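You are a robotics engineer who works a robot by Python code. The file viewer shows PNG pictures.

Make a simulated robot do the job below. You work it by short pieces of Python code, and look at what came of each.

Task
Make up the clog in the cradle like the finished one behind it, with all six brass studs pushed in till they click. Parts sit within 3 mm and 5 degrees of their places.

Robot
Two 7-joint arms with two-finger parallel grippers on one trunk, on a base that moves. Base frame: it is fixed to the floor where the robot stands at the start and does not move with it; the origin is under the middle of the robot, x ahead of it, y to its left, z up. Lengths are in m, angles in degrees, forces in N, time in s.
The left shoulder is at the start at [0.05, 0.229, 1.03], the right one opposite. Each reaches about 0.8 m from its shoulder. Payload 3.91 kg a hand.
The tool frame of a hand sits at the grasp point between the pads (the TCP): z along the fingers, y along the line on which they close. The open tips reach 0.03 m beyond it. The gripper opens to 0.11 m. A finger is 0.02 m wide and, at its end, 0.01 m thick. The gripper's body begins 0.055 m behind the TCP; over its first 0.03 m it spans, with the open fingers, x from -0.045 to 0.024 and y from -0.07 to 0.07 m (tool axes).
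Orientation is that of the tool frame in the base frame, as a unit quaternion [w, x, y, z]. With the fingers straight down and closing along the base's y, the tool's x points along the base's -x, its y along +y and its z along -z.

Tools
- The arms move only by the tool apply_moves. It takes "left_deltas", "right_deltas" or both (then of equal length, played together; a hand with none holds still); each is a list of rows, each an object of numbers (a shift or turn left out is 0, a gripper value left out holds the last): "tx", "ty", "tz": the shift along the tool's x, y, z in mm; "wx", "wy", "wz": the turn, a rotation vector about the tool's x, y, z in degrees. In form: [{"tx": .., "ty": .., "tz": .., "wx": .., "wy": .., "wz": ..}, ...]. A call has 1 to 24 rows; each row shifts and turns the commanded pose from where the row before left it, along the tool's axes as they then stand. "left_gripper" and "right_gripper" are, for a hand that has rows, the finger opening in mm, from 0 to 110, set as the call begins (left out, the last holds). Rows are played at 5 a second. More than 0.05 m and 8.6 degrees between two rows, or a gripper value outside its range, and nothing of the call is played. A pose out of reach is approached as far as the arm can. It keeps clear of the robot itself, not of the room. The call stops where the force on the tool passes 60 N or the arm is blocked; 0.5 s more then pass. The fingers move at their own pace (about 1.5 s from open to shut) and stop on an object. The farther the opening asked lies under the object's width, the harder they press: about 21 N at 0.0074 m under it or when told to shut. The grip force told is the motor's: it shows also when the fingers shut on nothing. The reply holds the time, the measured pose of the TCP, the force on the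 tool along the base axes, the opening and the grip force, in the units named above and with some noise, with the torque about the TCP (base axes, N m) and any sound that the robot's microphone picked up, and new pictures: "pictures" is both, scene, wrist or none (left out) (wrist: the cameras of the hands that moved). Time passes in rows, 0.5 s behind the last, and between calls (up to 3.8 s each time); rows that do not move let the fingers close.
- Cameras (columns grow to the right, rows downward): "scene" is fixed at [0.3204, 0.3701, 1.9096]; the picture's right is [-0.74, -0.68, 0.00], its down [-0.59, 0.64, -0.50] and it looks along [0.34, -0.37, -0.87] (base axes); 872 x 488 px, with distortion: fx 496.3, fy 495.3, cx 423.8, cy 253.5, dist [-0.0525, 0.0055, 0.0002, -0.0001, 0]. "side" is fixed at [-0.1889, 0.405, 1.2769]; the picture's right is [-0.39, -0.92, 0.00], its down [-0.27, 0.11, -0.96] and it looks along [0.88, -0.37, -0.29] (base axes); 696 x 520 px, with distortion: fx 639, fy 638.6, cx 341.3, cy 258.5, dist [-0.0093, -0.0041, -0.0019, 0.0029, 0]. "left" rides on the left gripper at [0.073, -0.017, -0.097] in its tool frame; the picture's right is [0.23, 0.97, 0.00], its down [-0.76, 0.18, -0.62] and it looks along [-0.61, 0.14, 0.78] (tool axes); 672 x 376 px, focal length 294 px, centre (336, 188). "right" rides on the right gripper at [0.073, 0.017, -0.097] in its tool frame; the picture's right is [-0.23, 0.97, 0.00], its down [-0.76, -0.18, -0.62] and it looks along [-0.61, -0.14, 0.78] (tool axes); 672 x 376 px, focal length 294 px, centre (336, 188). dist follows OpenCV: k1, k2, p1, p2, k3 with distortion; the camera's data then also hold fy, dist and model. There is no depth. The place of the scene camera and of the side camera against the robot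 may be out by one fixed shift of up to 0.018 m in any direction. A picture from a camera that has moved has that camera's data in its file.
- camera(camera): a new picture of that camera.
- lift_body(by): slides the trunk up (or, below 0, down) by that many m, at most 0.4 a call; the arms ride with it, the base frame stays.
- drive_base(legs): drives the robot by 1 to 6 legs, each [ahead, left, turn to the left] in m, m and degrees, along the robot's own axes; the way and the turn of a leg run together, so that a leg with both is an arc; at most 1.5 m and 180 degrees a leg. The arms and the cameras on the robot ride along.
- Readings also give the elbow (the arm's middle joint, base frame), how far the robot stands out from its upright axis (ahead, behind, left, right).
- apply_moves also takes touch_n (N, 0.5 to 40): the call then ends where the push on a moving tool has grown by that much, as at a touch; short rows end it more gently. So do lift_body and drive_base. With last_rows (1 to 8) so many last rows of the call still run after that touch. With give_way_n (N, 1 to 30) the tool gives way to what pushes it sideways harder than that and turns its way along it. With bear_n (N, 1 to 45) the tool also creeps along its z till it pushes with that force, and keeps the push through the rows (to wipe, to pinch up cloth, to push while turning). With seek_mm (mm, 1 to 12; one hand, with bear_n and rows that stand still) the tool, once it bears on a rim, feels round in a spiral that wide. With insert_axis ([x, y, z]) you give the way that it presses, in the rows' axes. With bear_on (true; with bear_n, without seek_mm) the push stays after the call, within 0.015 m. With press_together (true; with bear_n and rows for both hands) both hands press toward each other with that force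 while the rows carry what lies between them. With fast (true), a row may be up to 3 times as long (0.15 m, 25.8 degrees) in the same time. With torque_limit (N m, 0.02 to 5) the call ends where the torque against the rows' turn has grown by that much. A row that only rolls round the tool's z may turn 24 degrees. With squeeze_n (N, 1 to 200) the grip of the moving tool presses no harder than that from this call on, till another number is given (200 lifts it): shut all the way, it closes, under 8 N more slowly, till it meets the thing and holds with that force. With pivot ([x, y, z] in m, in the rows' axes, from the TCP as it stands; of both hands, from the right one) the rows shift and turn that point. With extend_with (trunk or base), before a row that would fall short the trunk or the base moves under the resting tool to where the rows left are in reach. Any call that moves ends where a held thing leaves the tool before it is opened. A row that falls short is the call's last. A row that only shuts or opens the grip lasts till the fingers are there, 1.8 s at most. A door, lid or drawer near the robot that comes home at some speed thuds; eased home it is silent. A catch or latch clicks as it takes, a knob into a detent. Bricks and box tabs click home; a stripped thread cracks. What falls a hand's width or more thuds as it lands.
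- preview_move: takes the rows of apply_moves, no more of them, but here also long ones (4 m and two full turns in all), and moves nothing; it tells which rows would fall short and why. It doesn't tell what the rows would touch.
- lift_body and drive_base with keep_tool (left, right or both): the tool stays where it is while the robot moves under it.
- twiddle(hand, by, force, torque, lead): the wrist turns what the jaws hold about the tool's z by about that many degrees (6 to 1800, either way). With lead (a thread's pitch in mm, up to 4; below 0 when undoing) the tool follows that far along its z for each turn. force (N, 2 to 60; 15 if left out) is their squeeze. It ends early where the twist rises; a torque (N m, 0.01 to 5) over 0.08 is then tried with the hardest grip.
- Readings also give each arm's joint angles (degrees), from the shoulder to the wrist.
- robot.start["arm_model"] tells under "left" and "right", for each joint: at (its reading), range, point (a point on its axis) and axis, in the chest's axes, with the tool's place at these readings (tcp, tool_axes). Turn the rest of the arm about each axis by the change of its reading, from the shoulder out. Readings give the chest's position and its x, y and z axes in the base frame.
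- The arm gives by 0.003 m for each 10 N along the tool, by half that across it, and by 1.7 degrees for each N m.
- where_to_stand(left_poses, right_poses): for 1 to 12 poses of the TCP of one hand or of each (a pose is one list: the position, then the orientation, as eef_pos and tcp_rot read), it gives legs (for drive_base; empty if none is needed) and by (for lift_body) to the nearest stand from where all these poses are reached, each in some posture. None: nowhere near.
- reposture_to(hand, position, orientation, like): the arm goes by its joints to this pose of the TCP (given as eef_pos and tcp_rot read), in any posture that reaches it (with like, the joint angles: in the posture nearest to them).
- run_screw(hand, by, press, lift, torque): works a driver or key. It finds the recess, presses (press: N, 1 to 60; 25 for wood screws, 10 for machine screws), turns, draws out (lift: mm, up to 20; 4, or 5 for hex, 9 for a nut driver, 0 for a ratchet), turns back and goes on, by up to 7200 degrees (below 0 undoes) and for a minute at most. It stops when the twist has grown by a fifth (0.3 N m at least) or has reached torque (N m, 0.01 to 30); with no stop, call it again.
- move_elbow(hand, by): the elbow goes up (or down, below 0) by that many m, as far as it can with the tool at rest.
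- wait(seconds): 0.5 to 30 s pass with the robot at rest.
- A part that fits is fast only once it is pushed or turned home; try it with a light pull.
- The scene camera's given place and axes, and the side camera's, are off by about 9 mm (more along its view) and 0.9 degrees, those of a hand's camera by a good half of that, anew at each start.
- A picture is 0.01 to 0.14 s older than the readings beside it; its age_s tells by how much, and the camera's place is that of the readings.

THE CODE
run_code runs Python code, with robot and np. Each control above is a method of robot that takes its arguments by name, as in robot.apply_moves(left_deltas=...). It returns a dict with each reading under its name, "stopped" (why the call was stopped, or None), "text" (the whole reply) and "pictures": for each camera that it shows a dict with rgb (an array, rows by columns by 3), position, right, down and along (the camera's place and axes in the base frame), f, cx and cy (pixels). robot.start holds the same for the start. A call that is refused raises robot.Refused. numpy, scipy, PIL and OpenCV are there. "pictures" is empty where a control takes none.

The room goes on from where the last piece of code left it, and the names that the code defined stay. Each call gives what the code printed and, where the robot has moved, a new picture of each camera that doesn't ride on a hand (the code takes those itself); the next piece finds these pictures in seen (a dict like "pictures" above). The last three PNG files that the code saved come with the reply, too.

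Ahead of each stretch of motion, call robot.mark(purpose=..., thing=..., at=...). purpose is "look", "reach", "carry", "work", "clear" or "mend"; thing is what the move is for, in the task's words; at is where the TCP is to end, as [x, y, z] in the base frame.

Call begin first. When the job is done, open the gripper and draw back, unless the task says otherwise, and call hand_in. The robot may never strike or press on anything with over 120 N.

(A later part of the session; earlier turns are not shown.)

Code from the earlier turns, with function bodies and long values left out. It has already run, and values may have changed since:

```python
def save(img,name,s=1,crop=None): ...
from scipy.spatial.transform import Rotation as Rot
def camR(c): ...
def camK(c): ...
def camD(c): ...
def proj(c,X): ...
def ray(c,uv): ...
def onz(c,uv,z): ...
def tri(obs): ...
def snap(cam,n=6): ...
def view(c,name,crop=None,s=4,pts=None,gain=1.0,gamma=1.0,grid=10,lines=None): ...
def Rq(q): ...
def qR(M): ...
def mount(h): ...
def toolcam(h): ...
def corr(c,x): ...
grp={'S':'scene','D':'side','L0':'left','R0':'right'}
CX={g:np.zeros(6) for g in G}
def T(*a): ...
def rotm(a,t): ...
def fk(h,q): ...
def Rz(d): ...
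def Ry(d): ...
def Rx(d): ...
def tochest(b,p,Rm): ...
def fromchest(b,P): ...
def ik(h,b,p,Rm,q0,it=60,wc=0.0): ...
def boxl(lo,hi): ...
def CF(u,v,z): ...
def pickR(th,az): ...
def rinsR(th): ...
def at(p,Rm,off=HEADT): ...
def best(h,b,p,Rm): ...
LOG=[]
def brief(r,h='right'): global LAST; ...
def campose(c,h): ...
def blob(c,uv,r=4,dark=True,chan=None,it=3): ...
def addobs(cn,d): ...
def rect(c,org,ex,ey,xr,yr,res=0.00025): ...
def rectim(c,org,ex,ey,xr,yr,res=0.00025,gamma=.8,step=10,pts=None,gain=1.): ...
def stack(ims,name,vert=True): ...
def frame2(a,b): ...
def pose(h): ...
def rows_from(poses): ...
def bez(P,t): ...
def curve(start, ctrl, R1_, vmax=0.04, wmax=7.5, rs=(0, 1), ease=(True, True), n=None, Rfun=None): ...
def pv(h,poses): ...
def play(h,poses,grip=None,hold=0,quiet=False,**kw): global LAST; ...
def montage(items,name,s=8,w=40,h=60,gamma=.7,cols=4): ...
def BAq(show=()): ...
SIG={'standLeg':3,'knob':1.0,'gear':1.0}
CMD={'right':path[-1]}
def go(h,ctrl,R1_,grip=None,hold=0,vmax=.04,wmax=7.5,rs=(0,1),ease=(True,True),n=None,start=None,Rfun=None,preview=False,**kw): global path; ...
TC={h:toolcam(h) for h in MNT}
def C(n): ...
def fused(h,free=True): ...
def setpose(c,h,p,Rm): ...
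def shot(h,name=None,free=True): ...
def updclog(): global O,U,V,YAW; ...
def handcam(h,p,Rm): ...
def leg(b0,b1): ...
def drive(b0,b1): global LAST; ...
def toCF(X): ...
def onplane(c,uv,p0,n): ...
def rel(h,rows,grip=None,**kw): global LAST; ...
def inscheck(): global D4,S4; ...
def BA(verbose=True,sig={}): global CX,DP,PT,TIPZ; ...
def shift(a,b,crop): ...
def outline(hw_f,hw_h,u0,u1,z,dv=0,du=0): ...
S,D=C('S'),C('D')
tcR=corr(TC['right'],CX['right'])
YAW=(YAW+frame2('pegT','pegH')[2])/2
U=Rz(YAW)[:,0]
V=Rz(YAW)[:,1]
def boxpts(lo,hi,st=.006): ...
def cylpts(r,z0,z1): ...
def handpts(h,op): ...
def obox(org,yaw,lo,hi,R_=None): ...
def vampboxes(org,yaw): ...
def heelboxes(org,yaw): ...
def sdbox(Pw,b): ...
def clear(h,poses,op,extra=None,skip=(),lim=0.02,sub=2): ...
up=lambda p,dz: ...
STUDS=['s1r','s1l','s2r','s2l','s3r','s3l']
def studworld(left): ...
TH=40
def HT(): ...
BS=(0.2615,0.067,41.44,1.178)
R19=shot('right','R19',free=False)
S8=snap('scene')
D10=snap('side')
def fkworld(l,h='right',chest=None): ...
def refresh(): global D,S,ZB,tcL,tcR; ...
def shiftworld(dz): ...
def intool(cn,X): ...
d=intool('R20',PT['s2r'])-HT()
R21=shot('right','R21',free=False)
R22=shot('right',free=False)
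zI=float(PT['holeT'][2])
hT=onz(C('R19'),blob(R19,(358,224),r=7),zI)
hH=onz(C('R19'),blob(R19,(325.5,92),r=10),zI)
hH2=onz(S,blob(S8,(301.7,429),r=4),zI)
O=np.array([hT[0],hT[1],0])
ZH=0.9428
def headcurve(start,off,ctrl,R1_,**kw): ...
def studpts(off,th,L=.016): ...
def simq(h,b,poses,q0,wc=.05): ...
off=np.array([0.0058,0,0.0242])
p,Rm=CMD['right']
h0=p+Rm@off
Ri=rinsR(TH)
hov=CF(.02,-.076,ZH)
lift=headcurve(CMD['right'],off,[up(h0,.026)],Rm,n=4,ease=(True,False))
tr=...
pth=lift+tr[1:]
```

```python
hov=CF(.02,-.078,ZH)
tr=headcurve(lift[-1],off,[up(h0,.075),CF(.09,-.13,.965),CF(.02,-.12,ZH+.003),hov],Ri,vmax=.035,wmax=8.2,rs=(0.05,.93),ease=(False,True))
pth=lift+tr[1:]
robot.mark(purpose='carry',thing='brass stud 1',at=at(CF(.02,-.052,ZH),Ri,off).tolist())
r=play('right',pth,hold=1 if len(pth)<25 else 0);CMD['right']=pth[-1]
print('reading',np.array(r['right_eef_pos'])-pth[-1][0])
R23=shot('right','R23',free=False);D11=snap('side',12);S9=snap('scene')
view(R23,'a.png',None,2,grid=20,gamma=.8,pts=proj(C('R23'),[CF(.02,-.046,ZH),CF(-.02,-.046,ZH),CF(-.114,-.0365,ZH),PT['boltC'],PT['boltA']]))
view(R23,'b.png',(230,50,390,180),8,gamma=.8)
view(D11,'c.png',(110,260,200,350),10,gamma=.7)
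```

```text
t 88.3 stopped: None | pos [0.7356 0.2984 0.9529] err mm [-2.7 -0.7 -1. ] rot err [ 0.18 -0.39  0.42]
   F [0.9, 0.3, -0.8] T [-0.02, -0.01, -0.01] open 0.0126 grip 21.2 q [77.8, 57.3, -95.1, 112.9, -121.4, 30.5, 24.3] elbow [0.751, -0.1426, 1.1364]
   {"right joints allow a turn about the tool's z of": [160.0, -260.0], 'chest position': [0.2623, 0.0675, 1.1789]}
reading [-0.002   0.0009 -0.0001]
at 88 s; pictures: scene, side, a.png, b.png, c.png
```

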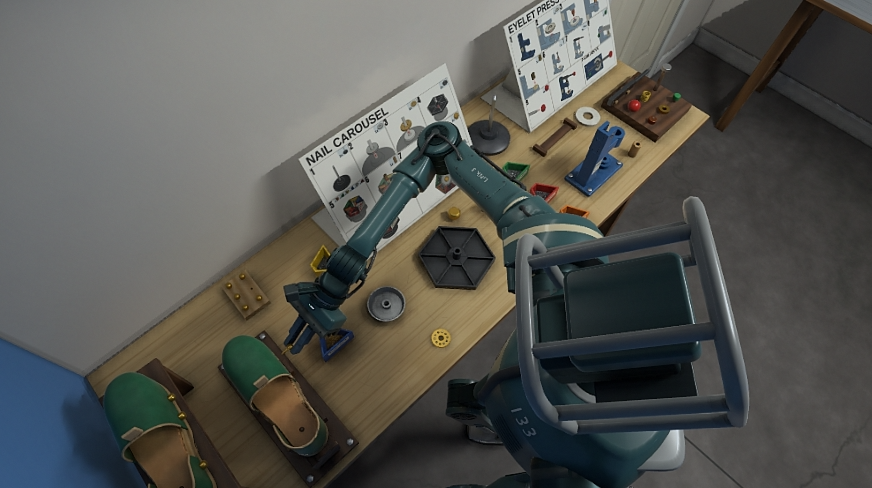

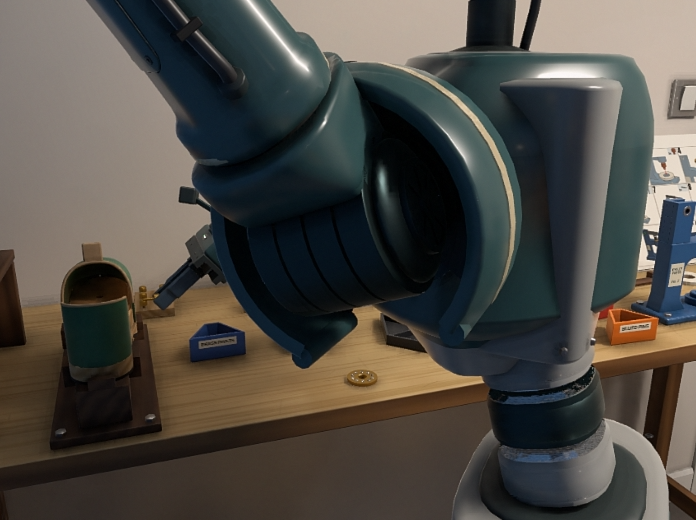

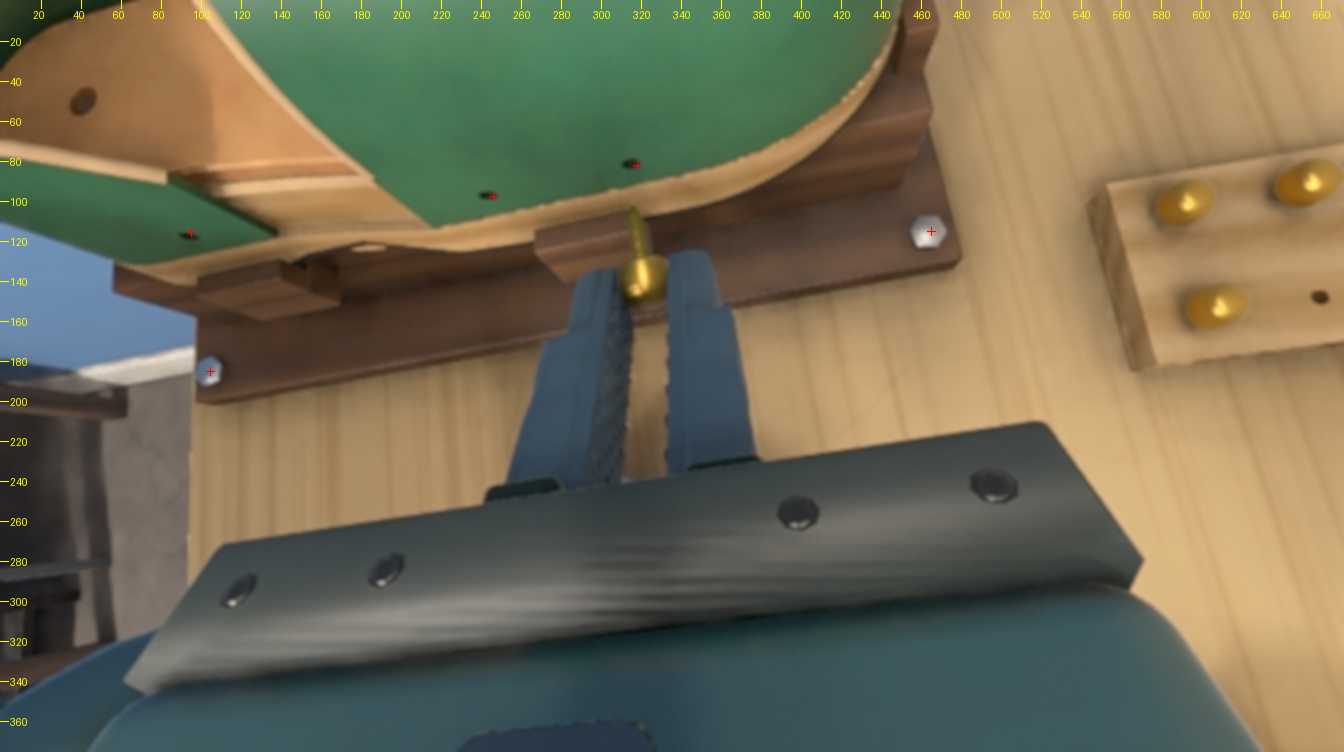

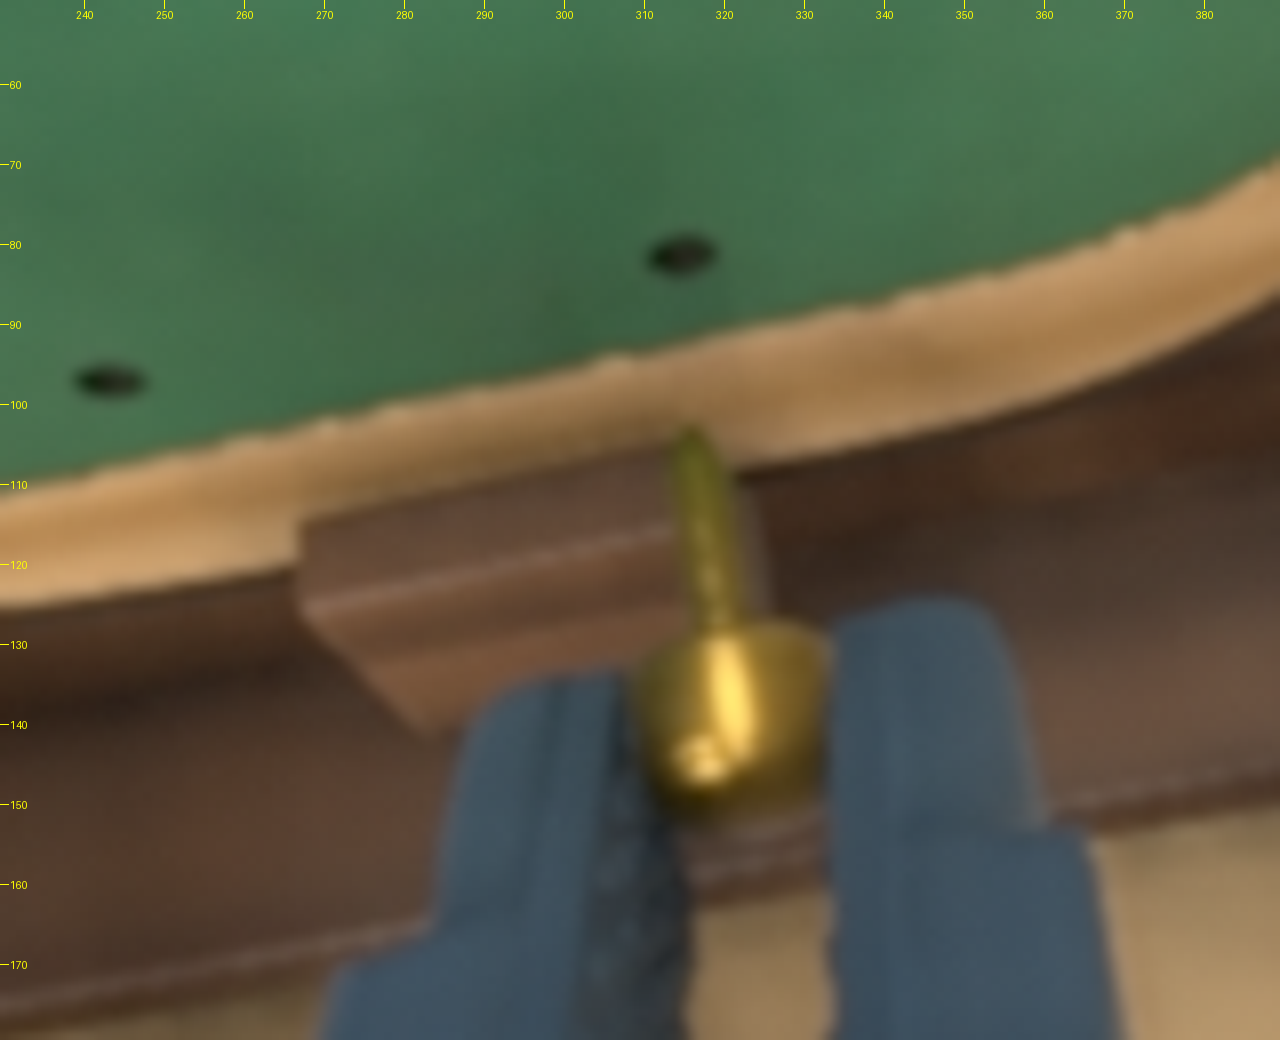

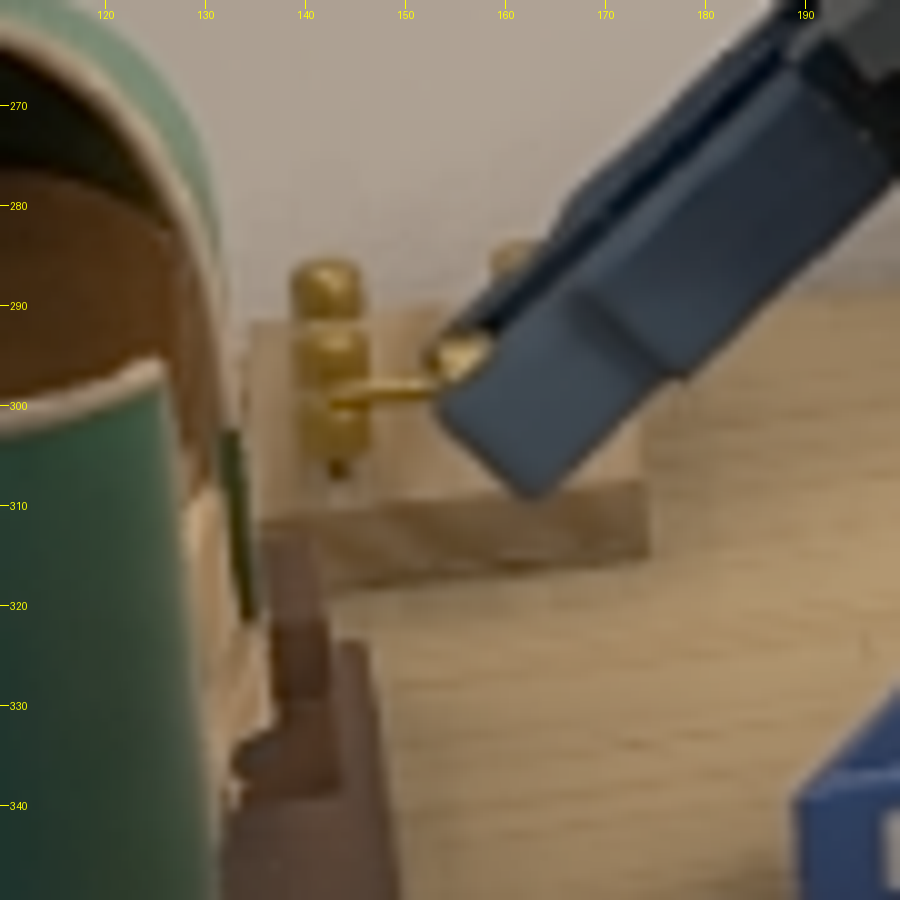

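```python
montage([(R23,(463,115)),(R23,(104,184)),(R23,(592,101)),(R23,(608,152)),(R23,(652,90)),(R23,(41,50)),(R23,(93,117)),(R23,(655,148))],'a.png',s=8,w=44,h=44,gamma=.8)
addobs('R23',{'boltC':(463.6,115.3),'boltA':(103.8,184.7),'s1l':(591.8,100.7),'s1r':(607.5,152),'s2l':(654,90.5)})
SIG[('s2l','R23')]=1.5
BAq(['dp','boltC','boltA','holeT','hRT','s1l','s1r','vampcornerL']);refresh()
c=C('R23')
hs={'T':blob(R23,(314.8,81.3),r=7),'M':blob(R23,(243.3,97),r=7),'H':blob(R23,(93.5,117),r=7)};print(hs)
ZH=float(PT['hRT'][2])-.0003
for k,uv in hs.items():print(k,toCF(onz(c,uv,ZH)),toCF(onplane(c,uv,CF(0,-.046 if k!='H' else -.0368,0),V)))
print('peg heel',toCF(onz(c,blob(R23,(41,50),r=11),PT['holeT'][2])))
def fromtool(cn,x):
    c=C(cn);t=corr(TC[grp[cn]],CX[grp[cn]]);return c['position']+camR(c).T@(camR(t)@(np.array(x)-t['position']))
a_t=np.array([np.sin(np.radians(TH)),0,np.cos(np.radians(TH))]);n_t=np.array([a_t[2],0,-a_t[0]])
off=intool('R21',PT['s2r']);print('off',off)
tip_t=onplane(tcR,(315.8,102.5),off,n_t);head_t=onplane(tcR,(320.8,140.5),off,n_t);print(tip_t,head_t,np.linalg.norm(tip_t-head_t))
print('tip',toCF(fromtool('R23',tip_t)),'head',toCF(fromtool('R23',head_t)))
print('side shank',toCF(onplane(D,(147,299.2),CF(.018,0,0),U)),toCF(onplane(D,(151.5,298.6),CF(.018,0,0),U)),'vamp corner',toCF(onplane(D,(134.3,321.8),CF(-.0425,0,0),U)))
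stack([rectim(dict(D,rgb=D11['rgb']),CF(.018,0,0),-V,[0,0,1],(.04,.10),(.925,.965),res=.00006,step=2,gamma=.8)],'b.png')
```

```text
scene [-8.12  0.44  9.77] [ 0.93 -0.03  0.48] sd [2.7  3.88 1.25] [0.19 0.13 0.07]
side [-11.58   5.14   8.84] [ 0.19  0.07 -0.04] sd [1.47 2.17 0.96] [0.11 0.08 0.08]
left [-0.74  3.56  5.56] [0.36 0.48 0.3 ] sd [0.33 0.65 0.77] [0.09 0.09 0.09]
right [  4.94   1.55 -10.71] [ 0.42 -0.44  0.3 ] sd [0.22 0.64 0.65] [0.08 0.06 0.05]
tipz 0.02787 0.00086 cost 51.2 [[0.0, -0.0], [0.5, 0.0], [-0.3, 0.0], [-0.2, -0.3]] [[-0.0, 0.1], [0.1, -0.4], [-0.1, 1.3], [0.1, -1.1], [0.1, 0.1], [0.3, 0.3], [-1.1, 0.1], [-0.2, 0.2], [0.3, -0.3], [0.5, 0.0], [-0.7, 0.2]] [[1.1, -0.0], [0.4, -0.2], [-0.0, -0.8], [-0.5, -0.9]]
dp {'L0': [0.2, -0.1, 0.8], 'R0': [0.5, 0.4, -0.0], 'R1': [-0.2, 0.0, -0.1], 'L1': [-0.2, 0.2, 0.1], 'R2': [0.2, -0.2, -0.1], 'R3': [0.2, 0.6, -0.2], 'R5': [-0.1, -0.2, -0.0], 'R6': [-0.3, 0.6, 0.6], 'R7': [-0.8, -0.0, -0.1], 'R8': [-0.1, -0.1, 0.1], 'R9': [0.1, -0.1, 0.2], 'R13': [-0.2, -0.4, 0.3], 'R14': [-0.3, -0.5, -0.5], 'R19': [0.6, 0.2, -0.2], 'R20': [0.4, -0.6, -0.0], 'R16': [0.1, 0.3, -0.1], 'R21': [-0.2, 0.1, 0.2], 'R23': [0.6, -0.4, 0.4]}
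boltA [0.533  0.3625 0.8661] [0.5 0.5 1. ] {'S': [-0.1, -0.3], 'D': [-0.2, -0.2], 'L0': [0.2, 0.4], 'R0': [-0.2, -0.0], 'R16': [-0.2, -0.3], 'R23': [-0.0, -0.1]}
boltC [0.8343 0.3435 0.8662] [0.7 0.6 1.1] {'S': [0.1, -0.4], 'L0': [0.2, 0.4], 'R0': [-0.3, 0.5], 'R1': [0.1, 0.1], 'L1': [0.2, 0.3], 'R14': [-0.3, -0.3], 'R23': [-0.2, -0.4]}
s1l [0.9113 0.3278 0.8752] [0.6 0.4 0.8] {'S': [0.1, 0.1], 'D': [-0.3, -0.0], 'R1': [-0.2, -0.1], 'L1': [0.0, -0.1], 'R13': [-0.0, -0.2], 'R20': [-0.2, -0.2], 'R21': [0.2, 0.3], 'R23': [0.1, -0.0]}
s1r [0.9078 0.292  0.8752] [0.6 0.4 0.8] {'S': [-0.0, 0.1], 'D': [0.3, -0.2], 'R1': [-0.0, -0.1], 'L1': [0.2, -0.1], 'R13': [0.0, 0.2], 'R20': [-0.0, 0.1], 'R21': [0.2, -0.2], 'R23': [0.1, 0.2]}
vampcornerL [0.5317 0.2818 0.8506] [0.7 0.5 1.1] {'D': [-0.3, -0.2], 'L0': [0.1, -0.2], 'R0': [-0.2, -0.1]}
hRT [0.7404 0.3568 0.944 ] [0.8 0.8 1.1] {'R0': [0.1, -0.1], 'R1': [-0.0, -0.0], 'R6': [0.0, 0.0]}
holeT [0.724  0.3997 0.9599] [0.8 0.5 1. ] {'D': [-0.0, -0.2], 'R8': [-0.0, -0.0]}
{'T': (314.44, 81.59), 'M': (242.98, 97.31), 'H': (93.67, 117.88)}
T [ 0.0187 -0.046   0.9437] [ 0.0187 -0.046   0.9436]
M [-0.0212 -0.0461  0.9437] [-0.0213 -0.046   0.9435]
H [-0.1142 -0.0386  0.9437] [-0.1171 -0.0368  0.9411]
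peg heel [-0.1323 -0.0006  0.9599]
off [ 0.0057 -0.0007  0.0237]
[ 0.0194 -0.0002  0.04  ] [ 0.006  -0.0004  0.024 ] 0.02095860430659338
tip [ 0.0178 -0.0575  0.943 ] head [ 0.0178 -0.0785  0.943 ]
side shank [ 0.018  -0.0645  0.941 ] [ 0.018  -0.0709  0.9412] vamp corner [-0.0425 -0.0439  0.9319]
at 88 s; pictures: a.png, b.png
```

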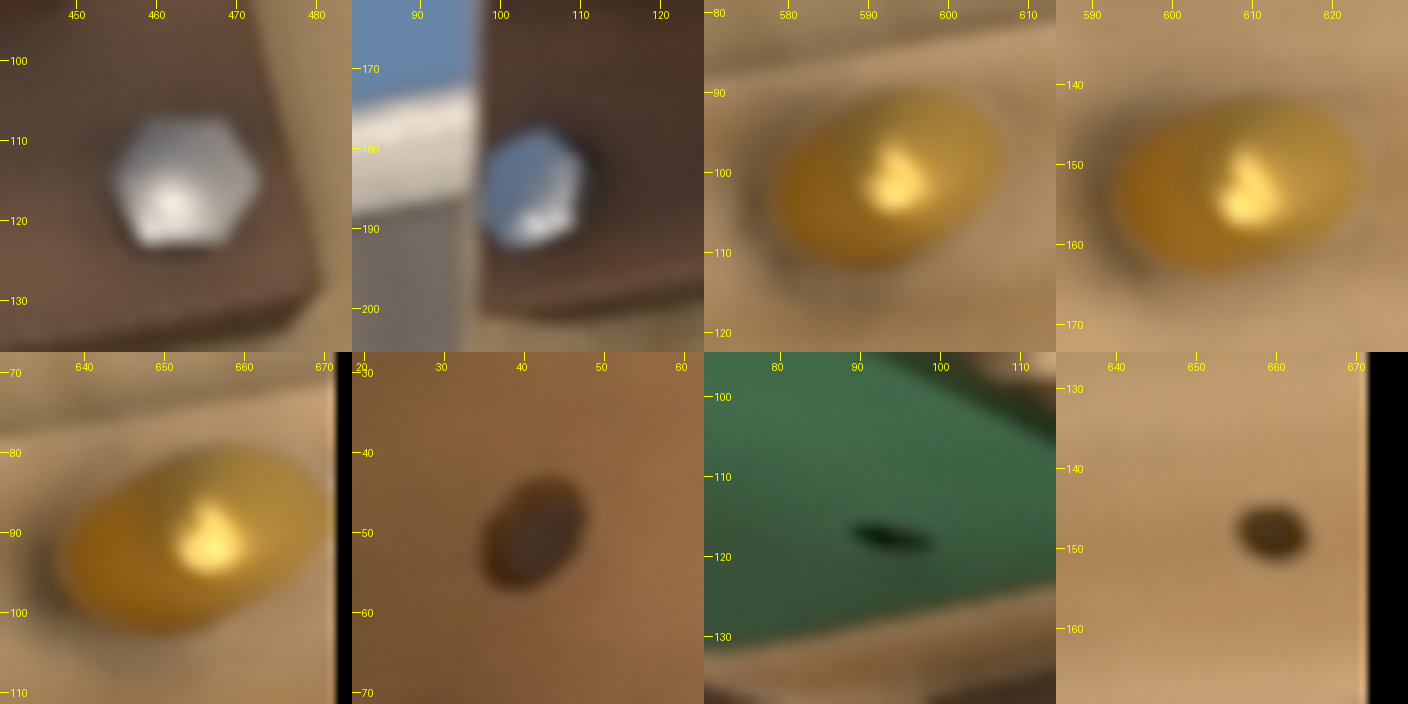

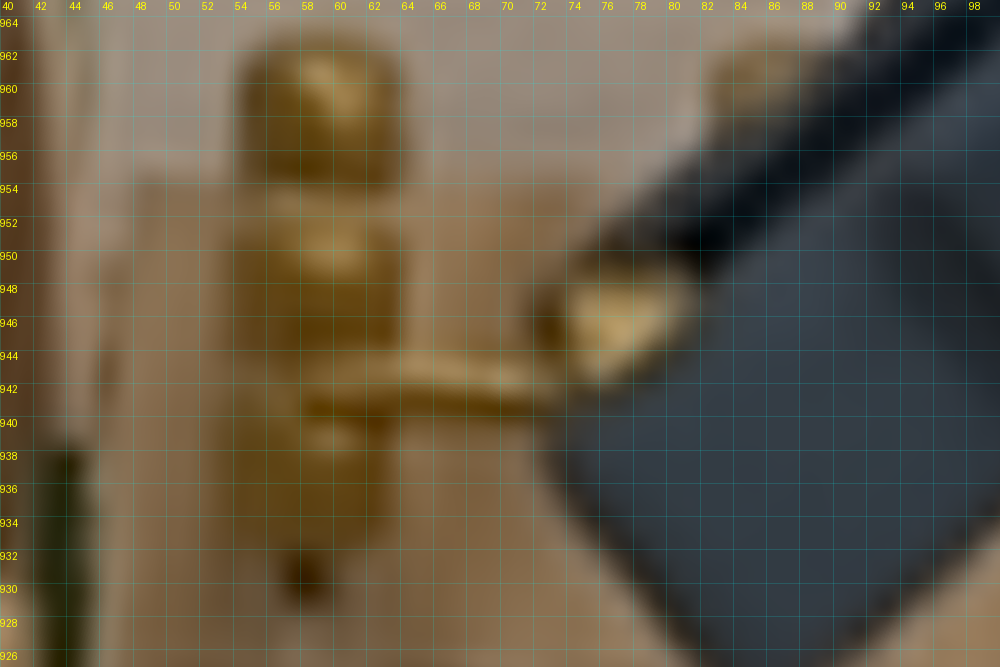

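```python
def wrows(h,steps,Rm=None):
    Rm=CMD[h][1] if Rm is None else Rm
    return [dict(zip(('tx','ty','tz'),[round(float(x),3) for x in Rm.T@(s[0]*U+s[1]*V+np.array([0,0,s[2]]))])) for s in steps]
robot.mark(purpose='work',thing='brass stud 1',at=at(CF(.0187,-.052,ZH),Ri,off).tolist())
r=rel('right',wrows('right',[(.6,2,.3),(.4,3.5,.1),(0,3,0),(0,2,0)]+[(0,1.5,0)]*3+[(0,2,0)]*8),touch_n=7)
R24=shot('right',free=False);D12=snap('side',12)
p,Rm=R24['tcp'];print('head',toCF(p+Rm@off))
view(R24,'a.png',(230,70,390,190),8,gamma=.8)
stack([rectim(dict(D,rgb=D12['rgb']),CF(.018,0,0),-V,[0,0,1],(.03,.09),(.915,.965),res=.00008,step=2,gamma=.8)],'b.png')
```

```text
t 92.2 stopped: stopped in row 15 (right hand): the force on the tool changed by as much as was asked; the commanded pose now lies on the row's line, as far along as the tool got | pos [0.7403 0.3258 0.9548] CF [ 0.0201 -0.0735  0.9548]
   F [-0.2, -1.6, -0.1] T [-0.05, 0.02, 0.03] open 0.0126 grip 21.0 q [79.3, 52.1, -95.7, 108.2, -119.8, 31.0, 24.2]
   {'chest position': [0.2623, 0.0672, 1.1794]}
head [ 0.0194 -0.0517  0.9439]
at 92 s; pictures: scene, side, a.png, b.png
```

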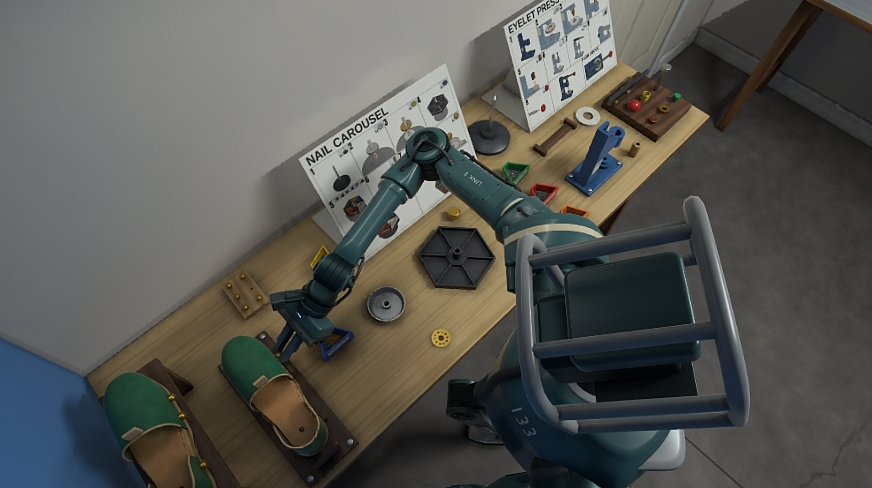

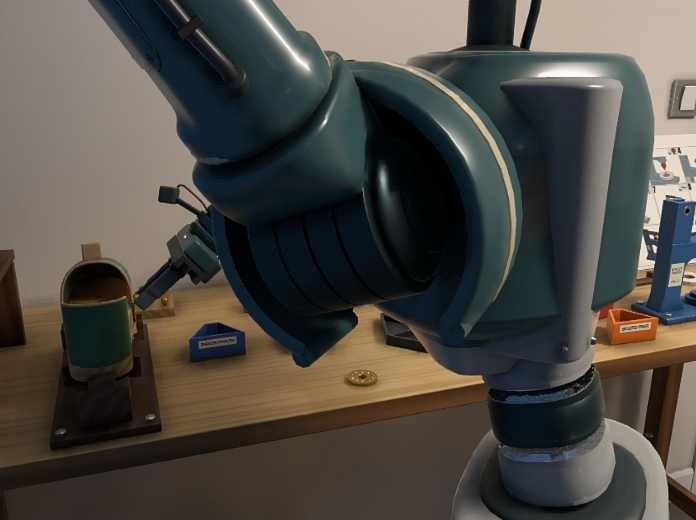

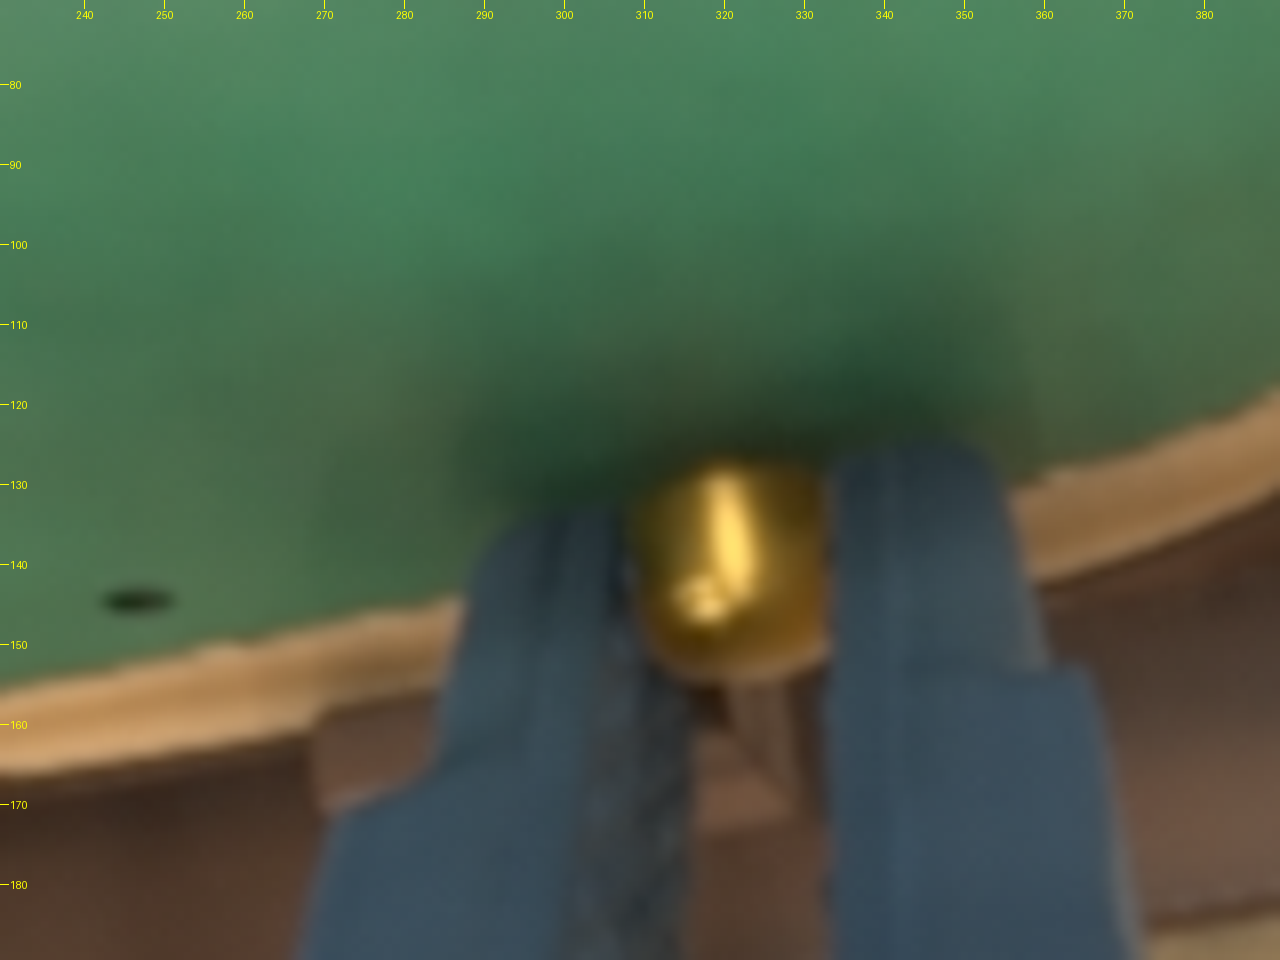

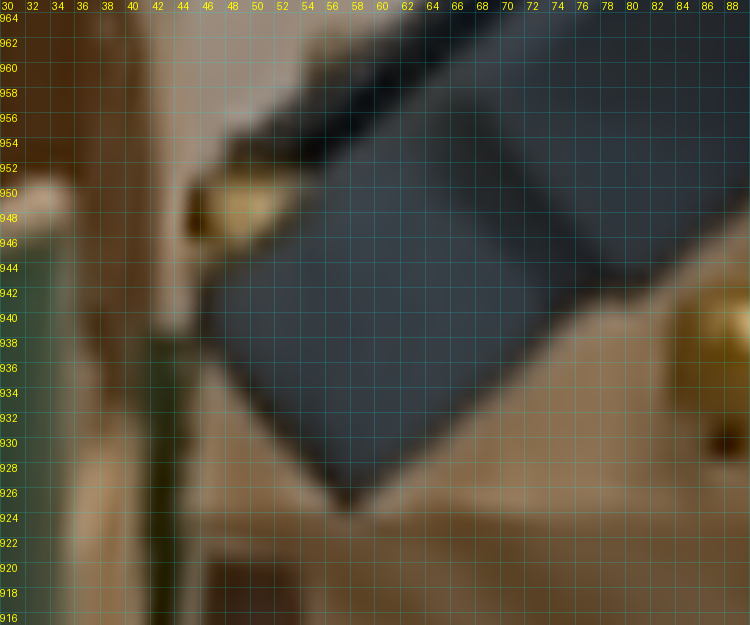

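```python
print([l for l in LAST['text'].splitlines() if 'sound' in l or 'click' in l or 'heard' in l])
r=rel('right',wrows('right',[(0,1,-.1)]*9),touch_n=20)
print(r['text'])
R25=shot('right',free=False);D13=snap('side',12)
p,Rm=R25['tcp'];print('head',toCF(p+Rm@off))
montage([(R24,(320,140)),(R25,(320,140))],'a.png',s=9,w=70,h=70,gamma=.8)
stack([rectim(dict(D,rgb=x['rgb']),CF(.018,0,0),-V,[0,0,1],(.03,.07),(.915,.965),res=.00008,step=2,gamma=.8) for x in(D12,D13)],'b.png',False)
```

```text
[]
t 94.7 stopped: stopped in row 9 (right hand): the force on the tool changed by as much as was asked; the commanded pose now lies on the row's line, as far along as the tool got | pos [0.7398 0.326  0.9549] CF [ 0.0197 -0.0734  0.9549]
   F [-1.0, -8.1, 0.8] T [-0.1, 0.03, 0.03] open 0.0126 grip 20.5 q [79.4, 51.9, -95.5, 107.9, -118.9, 31.6, 23.7]
   {'chest position': [0.2618, 0.0668, 1.1799]}
clock: 94.7
left_eef_pos: [0.363, 0.577, 1.3639]
left_tcp_rot: [0.0, -0.354, 0.935, 0.0]
left_force: [0.1, -0.1, 0.2]
left_torque: [0.03, 0.0, 0.02]
left_opening: 0.1101
left_finger_force: 0.1
left_joint angles: [-20.0, 146.0, 42.0, 67.6, 137.8, -112.8, 19.1]
left_elbow: [0.1156, 0.4627, 1.424]
right_eef_pos: [0.7402, 0.3264, 0.9546]
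right_tcp_rot: [-0.285, 0.661, 0.624, 0.304]
right_force: [-1.0, -8.1, 0.8]
right_torque: [-0.1, 0.03, 0.03]
right_opening: 0.0126
right_finger_force: 20.5
right_joint angles: [79.4, 51.9, -95.5, 107.9, -118.9, 31.6, 23.7]
right_elbow: [0.7586, -0.1091, 1.1418]
right joints allow a turn about the tool's z of: [210.0, -260.0]
trunk travel left (down, up): [-0.4, 0.103]
robot x, y, heading: [0.2637, 0.0659, 41.4]
stands out: [0.562, 0.295, 0.462, 0.525]
chest position: [0.2618, 0.0668, 1.1799]
chest axes: [[0.7492, 0.6623, 0.0006], [-0.6623, 0.7492, 0.0006], [-0.0001, -0.0008, 1.0]]
stopped in row 9 (right hand): the force on the tool changed by as much as was asked; the commanded pose now lies on the row's line, as far along as the tool got
head [ 0.0189 -0.0517  0.9438]
at 95 s; pictures: scene, side, a.png, b.png
```

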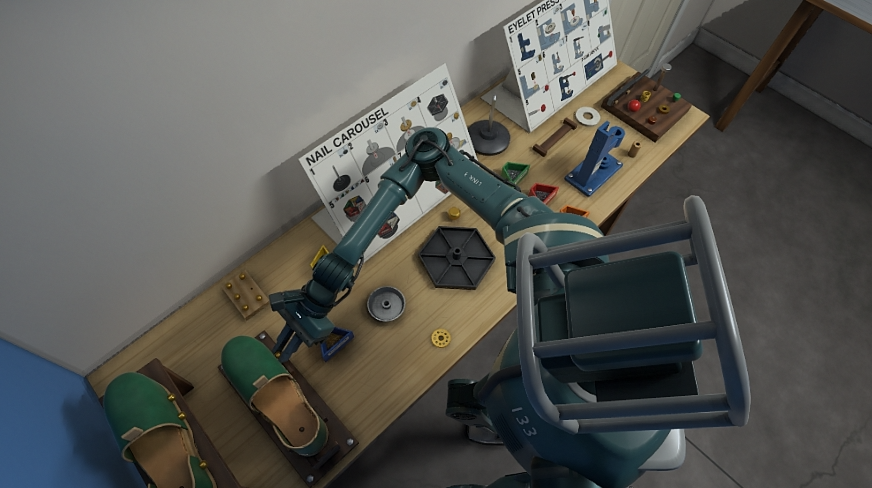

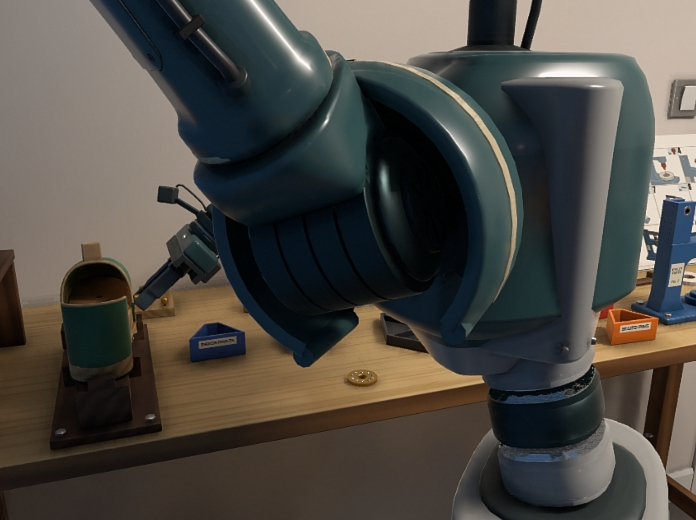

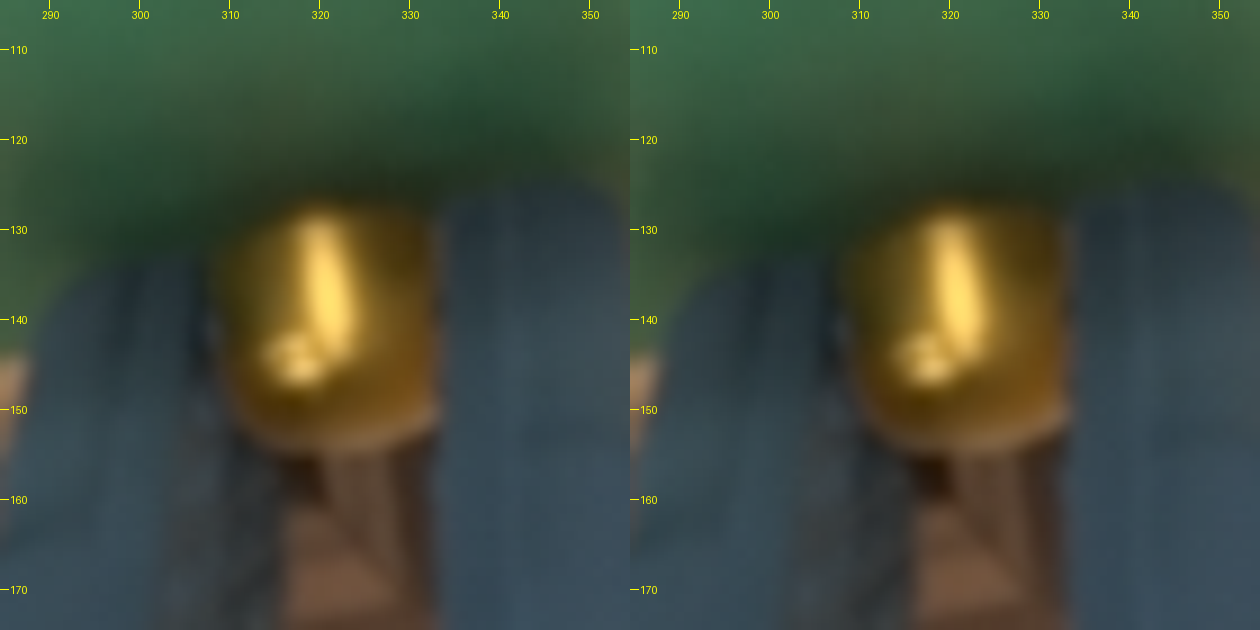

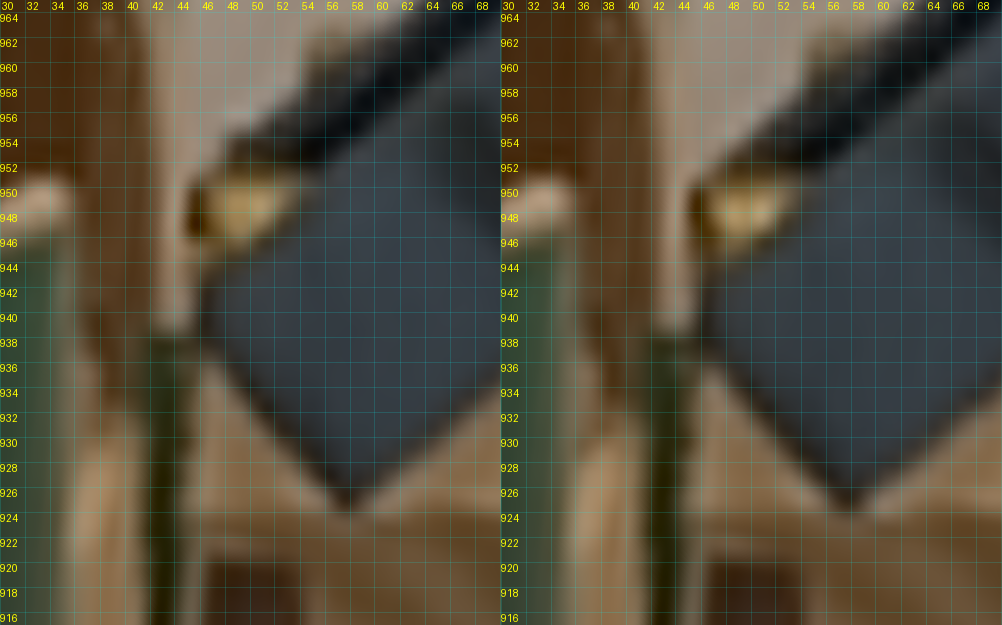

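```python
print(set(k for l in LOG for k in l))
r=rel('right',wrows('right',[(0,-1,0)]*8),touch_n=13)
R26=shot('right',free=False);D14=snap('side',12)
p,Rm=R26['tcp'];print('head',toCF(p+Rm@off))
montage([(R25,(320,135)),(R26,(320,135))],'a.png',s=9,w=70,h=70,gamma=.8)
stack([rectim(dict(D,rgb=x['rgb']),CF(.018,0,0),-V,[0,0,1],(.03,.07),(.915,.965),res=.00008,step=2,gamma=.8) for x in(D13,D14)],'b.png',False)
```

```text
{'clock', 'left_mean force', 'stands out', 'right_force', 'left_force', 'stopped in row 7 (right hand)', 'left_tcp_rot', 'stopped', 'stopped in row 10 (right hand)', 'text', 'right_opening', 'left_eef_pos', 'stopped in row 14 (right hand)', 'right_elbow', 'robot x, y, heading', 'right_eef_pos', 'left_opening', 'chest axes', 'stopped in row 15 (right hand)', 'left_finger_force', 'trunk travel left (down, up)', 'right_tcp_rot', 'stopped in row 6 (right hand)', 'left_torque', 'the right tool went since the first touch', 'chest position', 'left_joint angles', 'stopped in row 9 (right hand)', 'right_finger_force', 'right_torque', "right joints allow a turn about the tool's z of", 'left_elbow', 'right_mean force', 'right_joint angles'}
t 96.7 stopped: None | pos [0.7388 0.3201 0.9557] CF [ 0.019  -0.0793  0.9557]
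   F [-0.4, 0.1, 0.3] T [0.0, 0.03, 0.0] open 0.0126 grip 21.8 q [78.7, 53.3, -95.1, 109.3, -120.2, 31.0, 24.3]
   {'chest position': [0.2619, 0.0675, 1.1795]}
head [ 0.0183 -0.0575  0.9448]
at 97 s; pictures: scene, side, a.png, b.png
```

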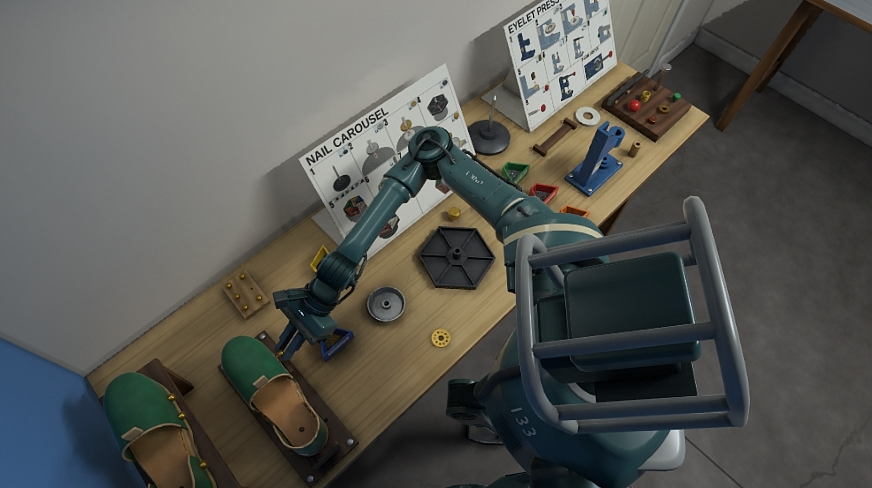

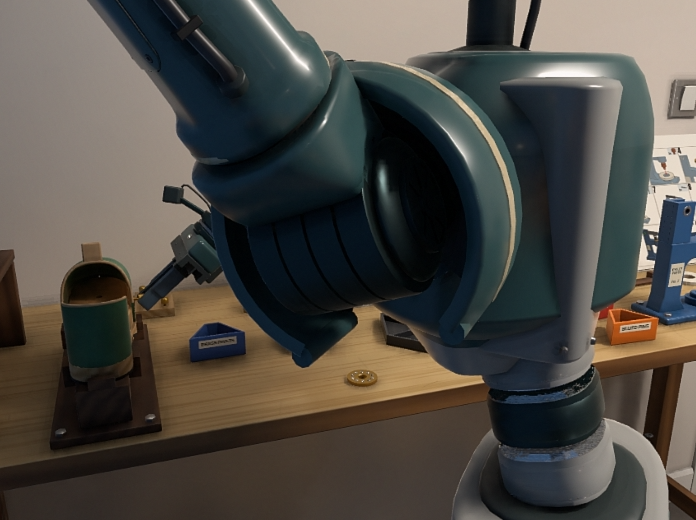

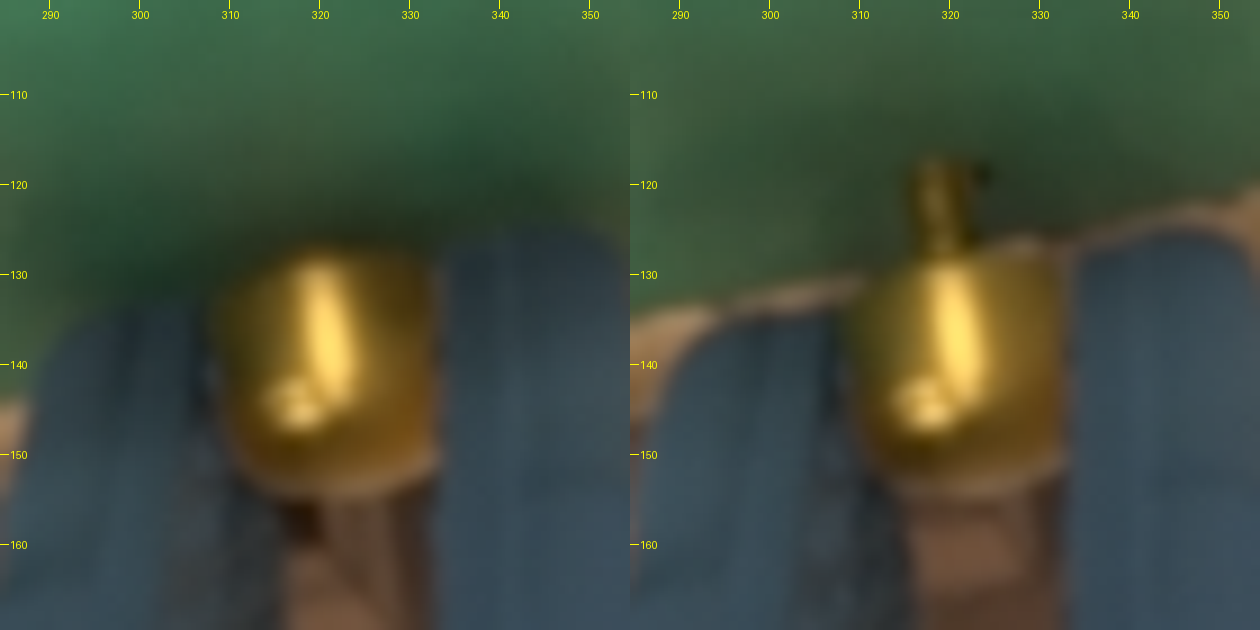

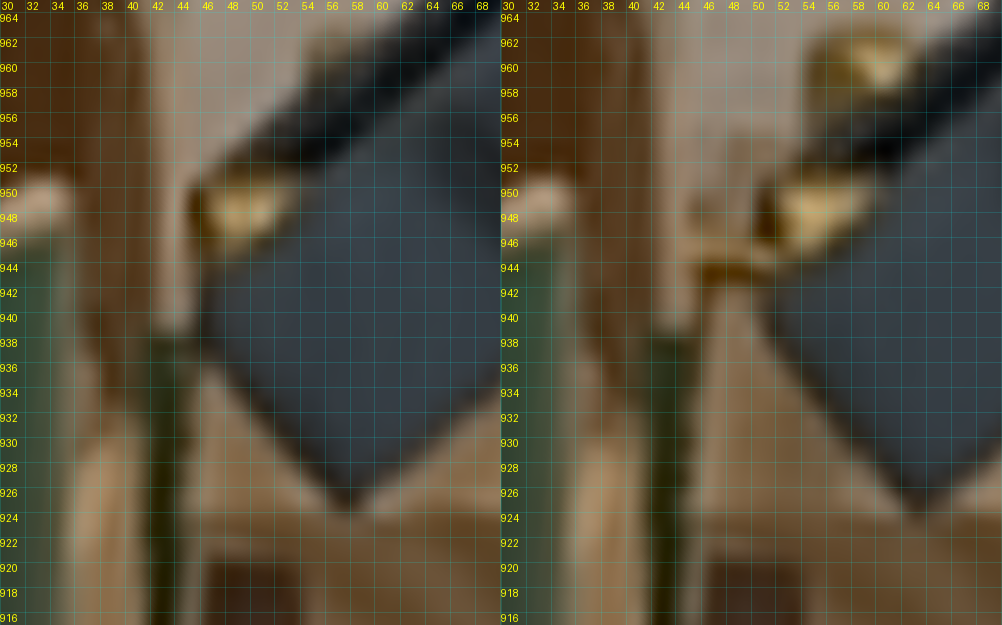

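```python
robot.mark(purpose='mend',thing='brass stud 1',at=at(CF(.019,-.055,ZH),Ri,off).tolist())
r=rel('right',wrows('right',[(.3,2,-.8),(0,2,-.2),(0,1,0)]))
r=rel('right',wrows('right',[(0,0,0),(0,-1.5,0),(0,-1.8,0)]),grip=19)
R27=shot('right',free=False);D15=snap('side',12)
p,Rm=R27['tcp'];print('old head pt',toCF(p+Rm@off))
montage([(R25,(320,135)),(R27,(320,135))],'a.png',s=9,w=70,h=70,gamma=.8)
stack([rectim(dict(D,rgb=x['rgb']),CF(.018,0,0),-V,[0,0,1],(.03,.07),(.915,.965),res=.00008,step=2,gamma=.8) for x in(D11,D14,D15)],'b.png',False)
```

```text
t 97.6 stopped: None | pos [0.7401 0.3261 0.9533] CF [ 0.0199 -0.0732  0.9533]
   F [0.0, 0.0, 0.4] T [-0.01, -0.02, 0.01] open 0.0126 grip 21.3 q [78.5, 52.3, -95.0, 108.2, -120.1, 30.9, 24.1]
   {'chest position': [0.2619, 0.0675, 1.1795]}
t 98.8 stopped: None | pos [0.7391 0.3217 0.9534] CF [ 0.0192 -0.0776  0.9534]
   F [0.6, -0.5, -0.7] T [-0.01, 0.02, -0.01] open 0.0194 grip 0.0 q [78.4, 53.0, -95.0, 108.9, -120.2, 30.9, 24.1]
   {'chest position': [0.2619, 0.0675, 1.1795]}
old head pt [ 0.0184 -0.0558  0.9426]
at 99 s; pictures: scene, side, a.png, b.png
```

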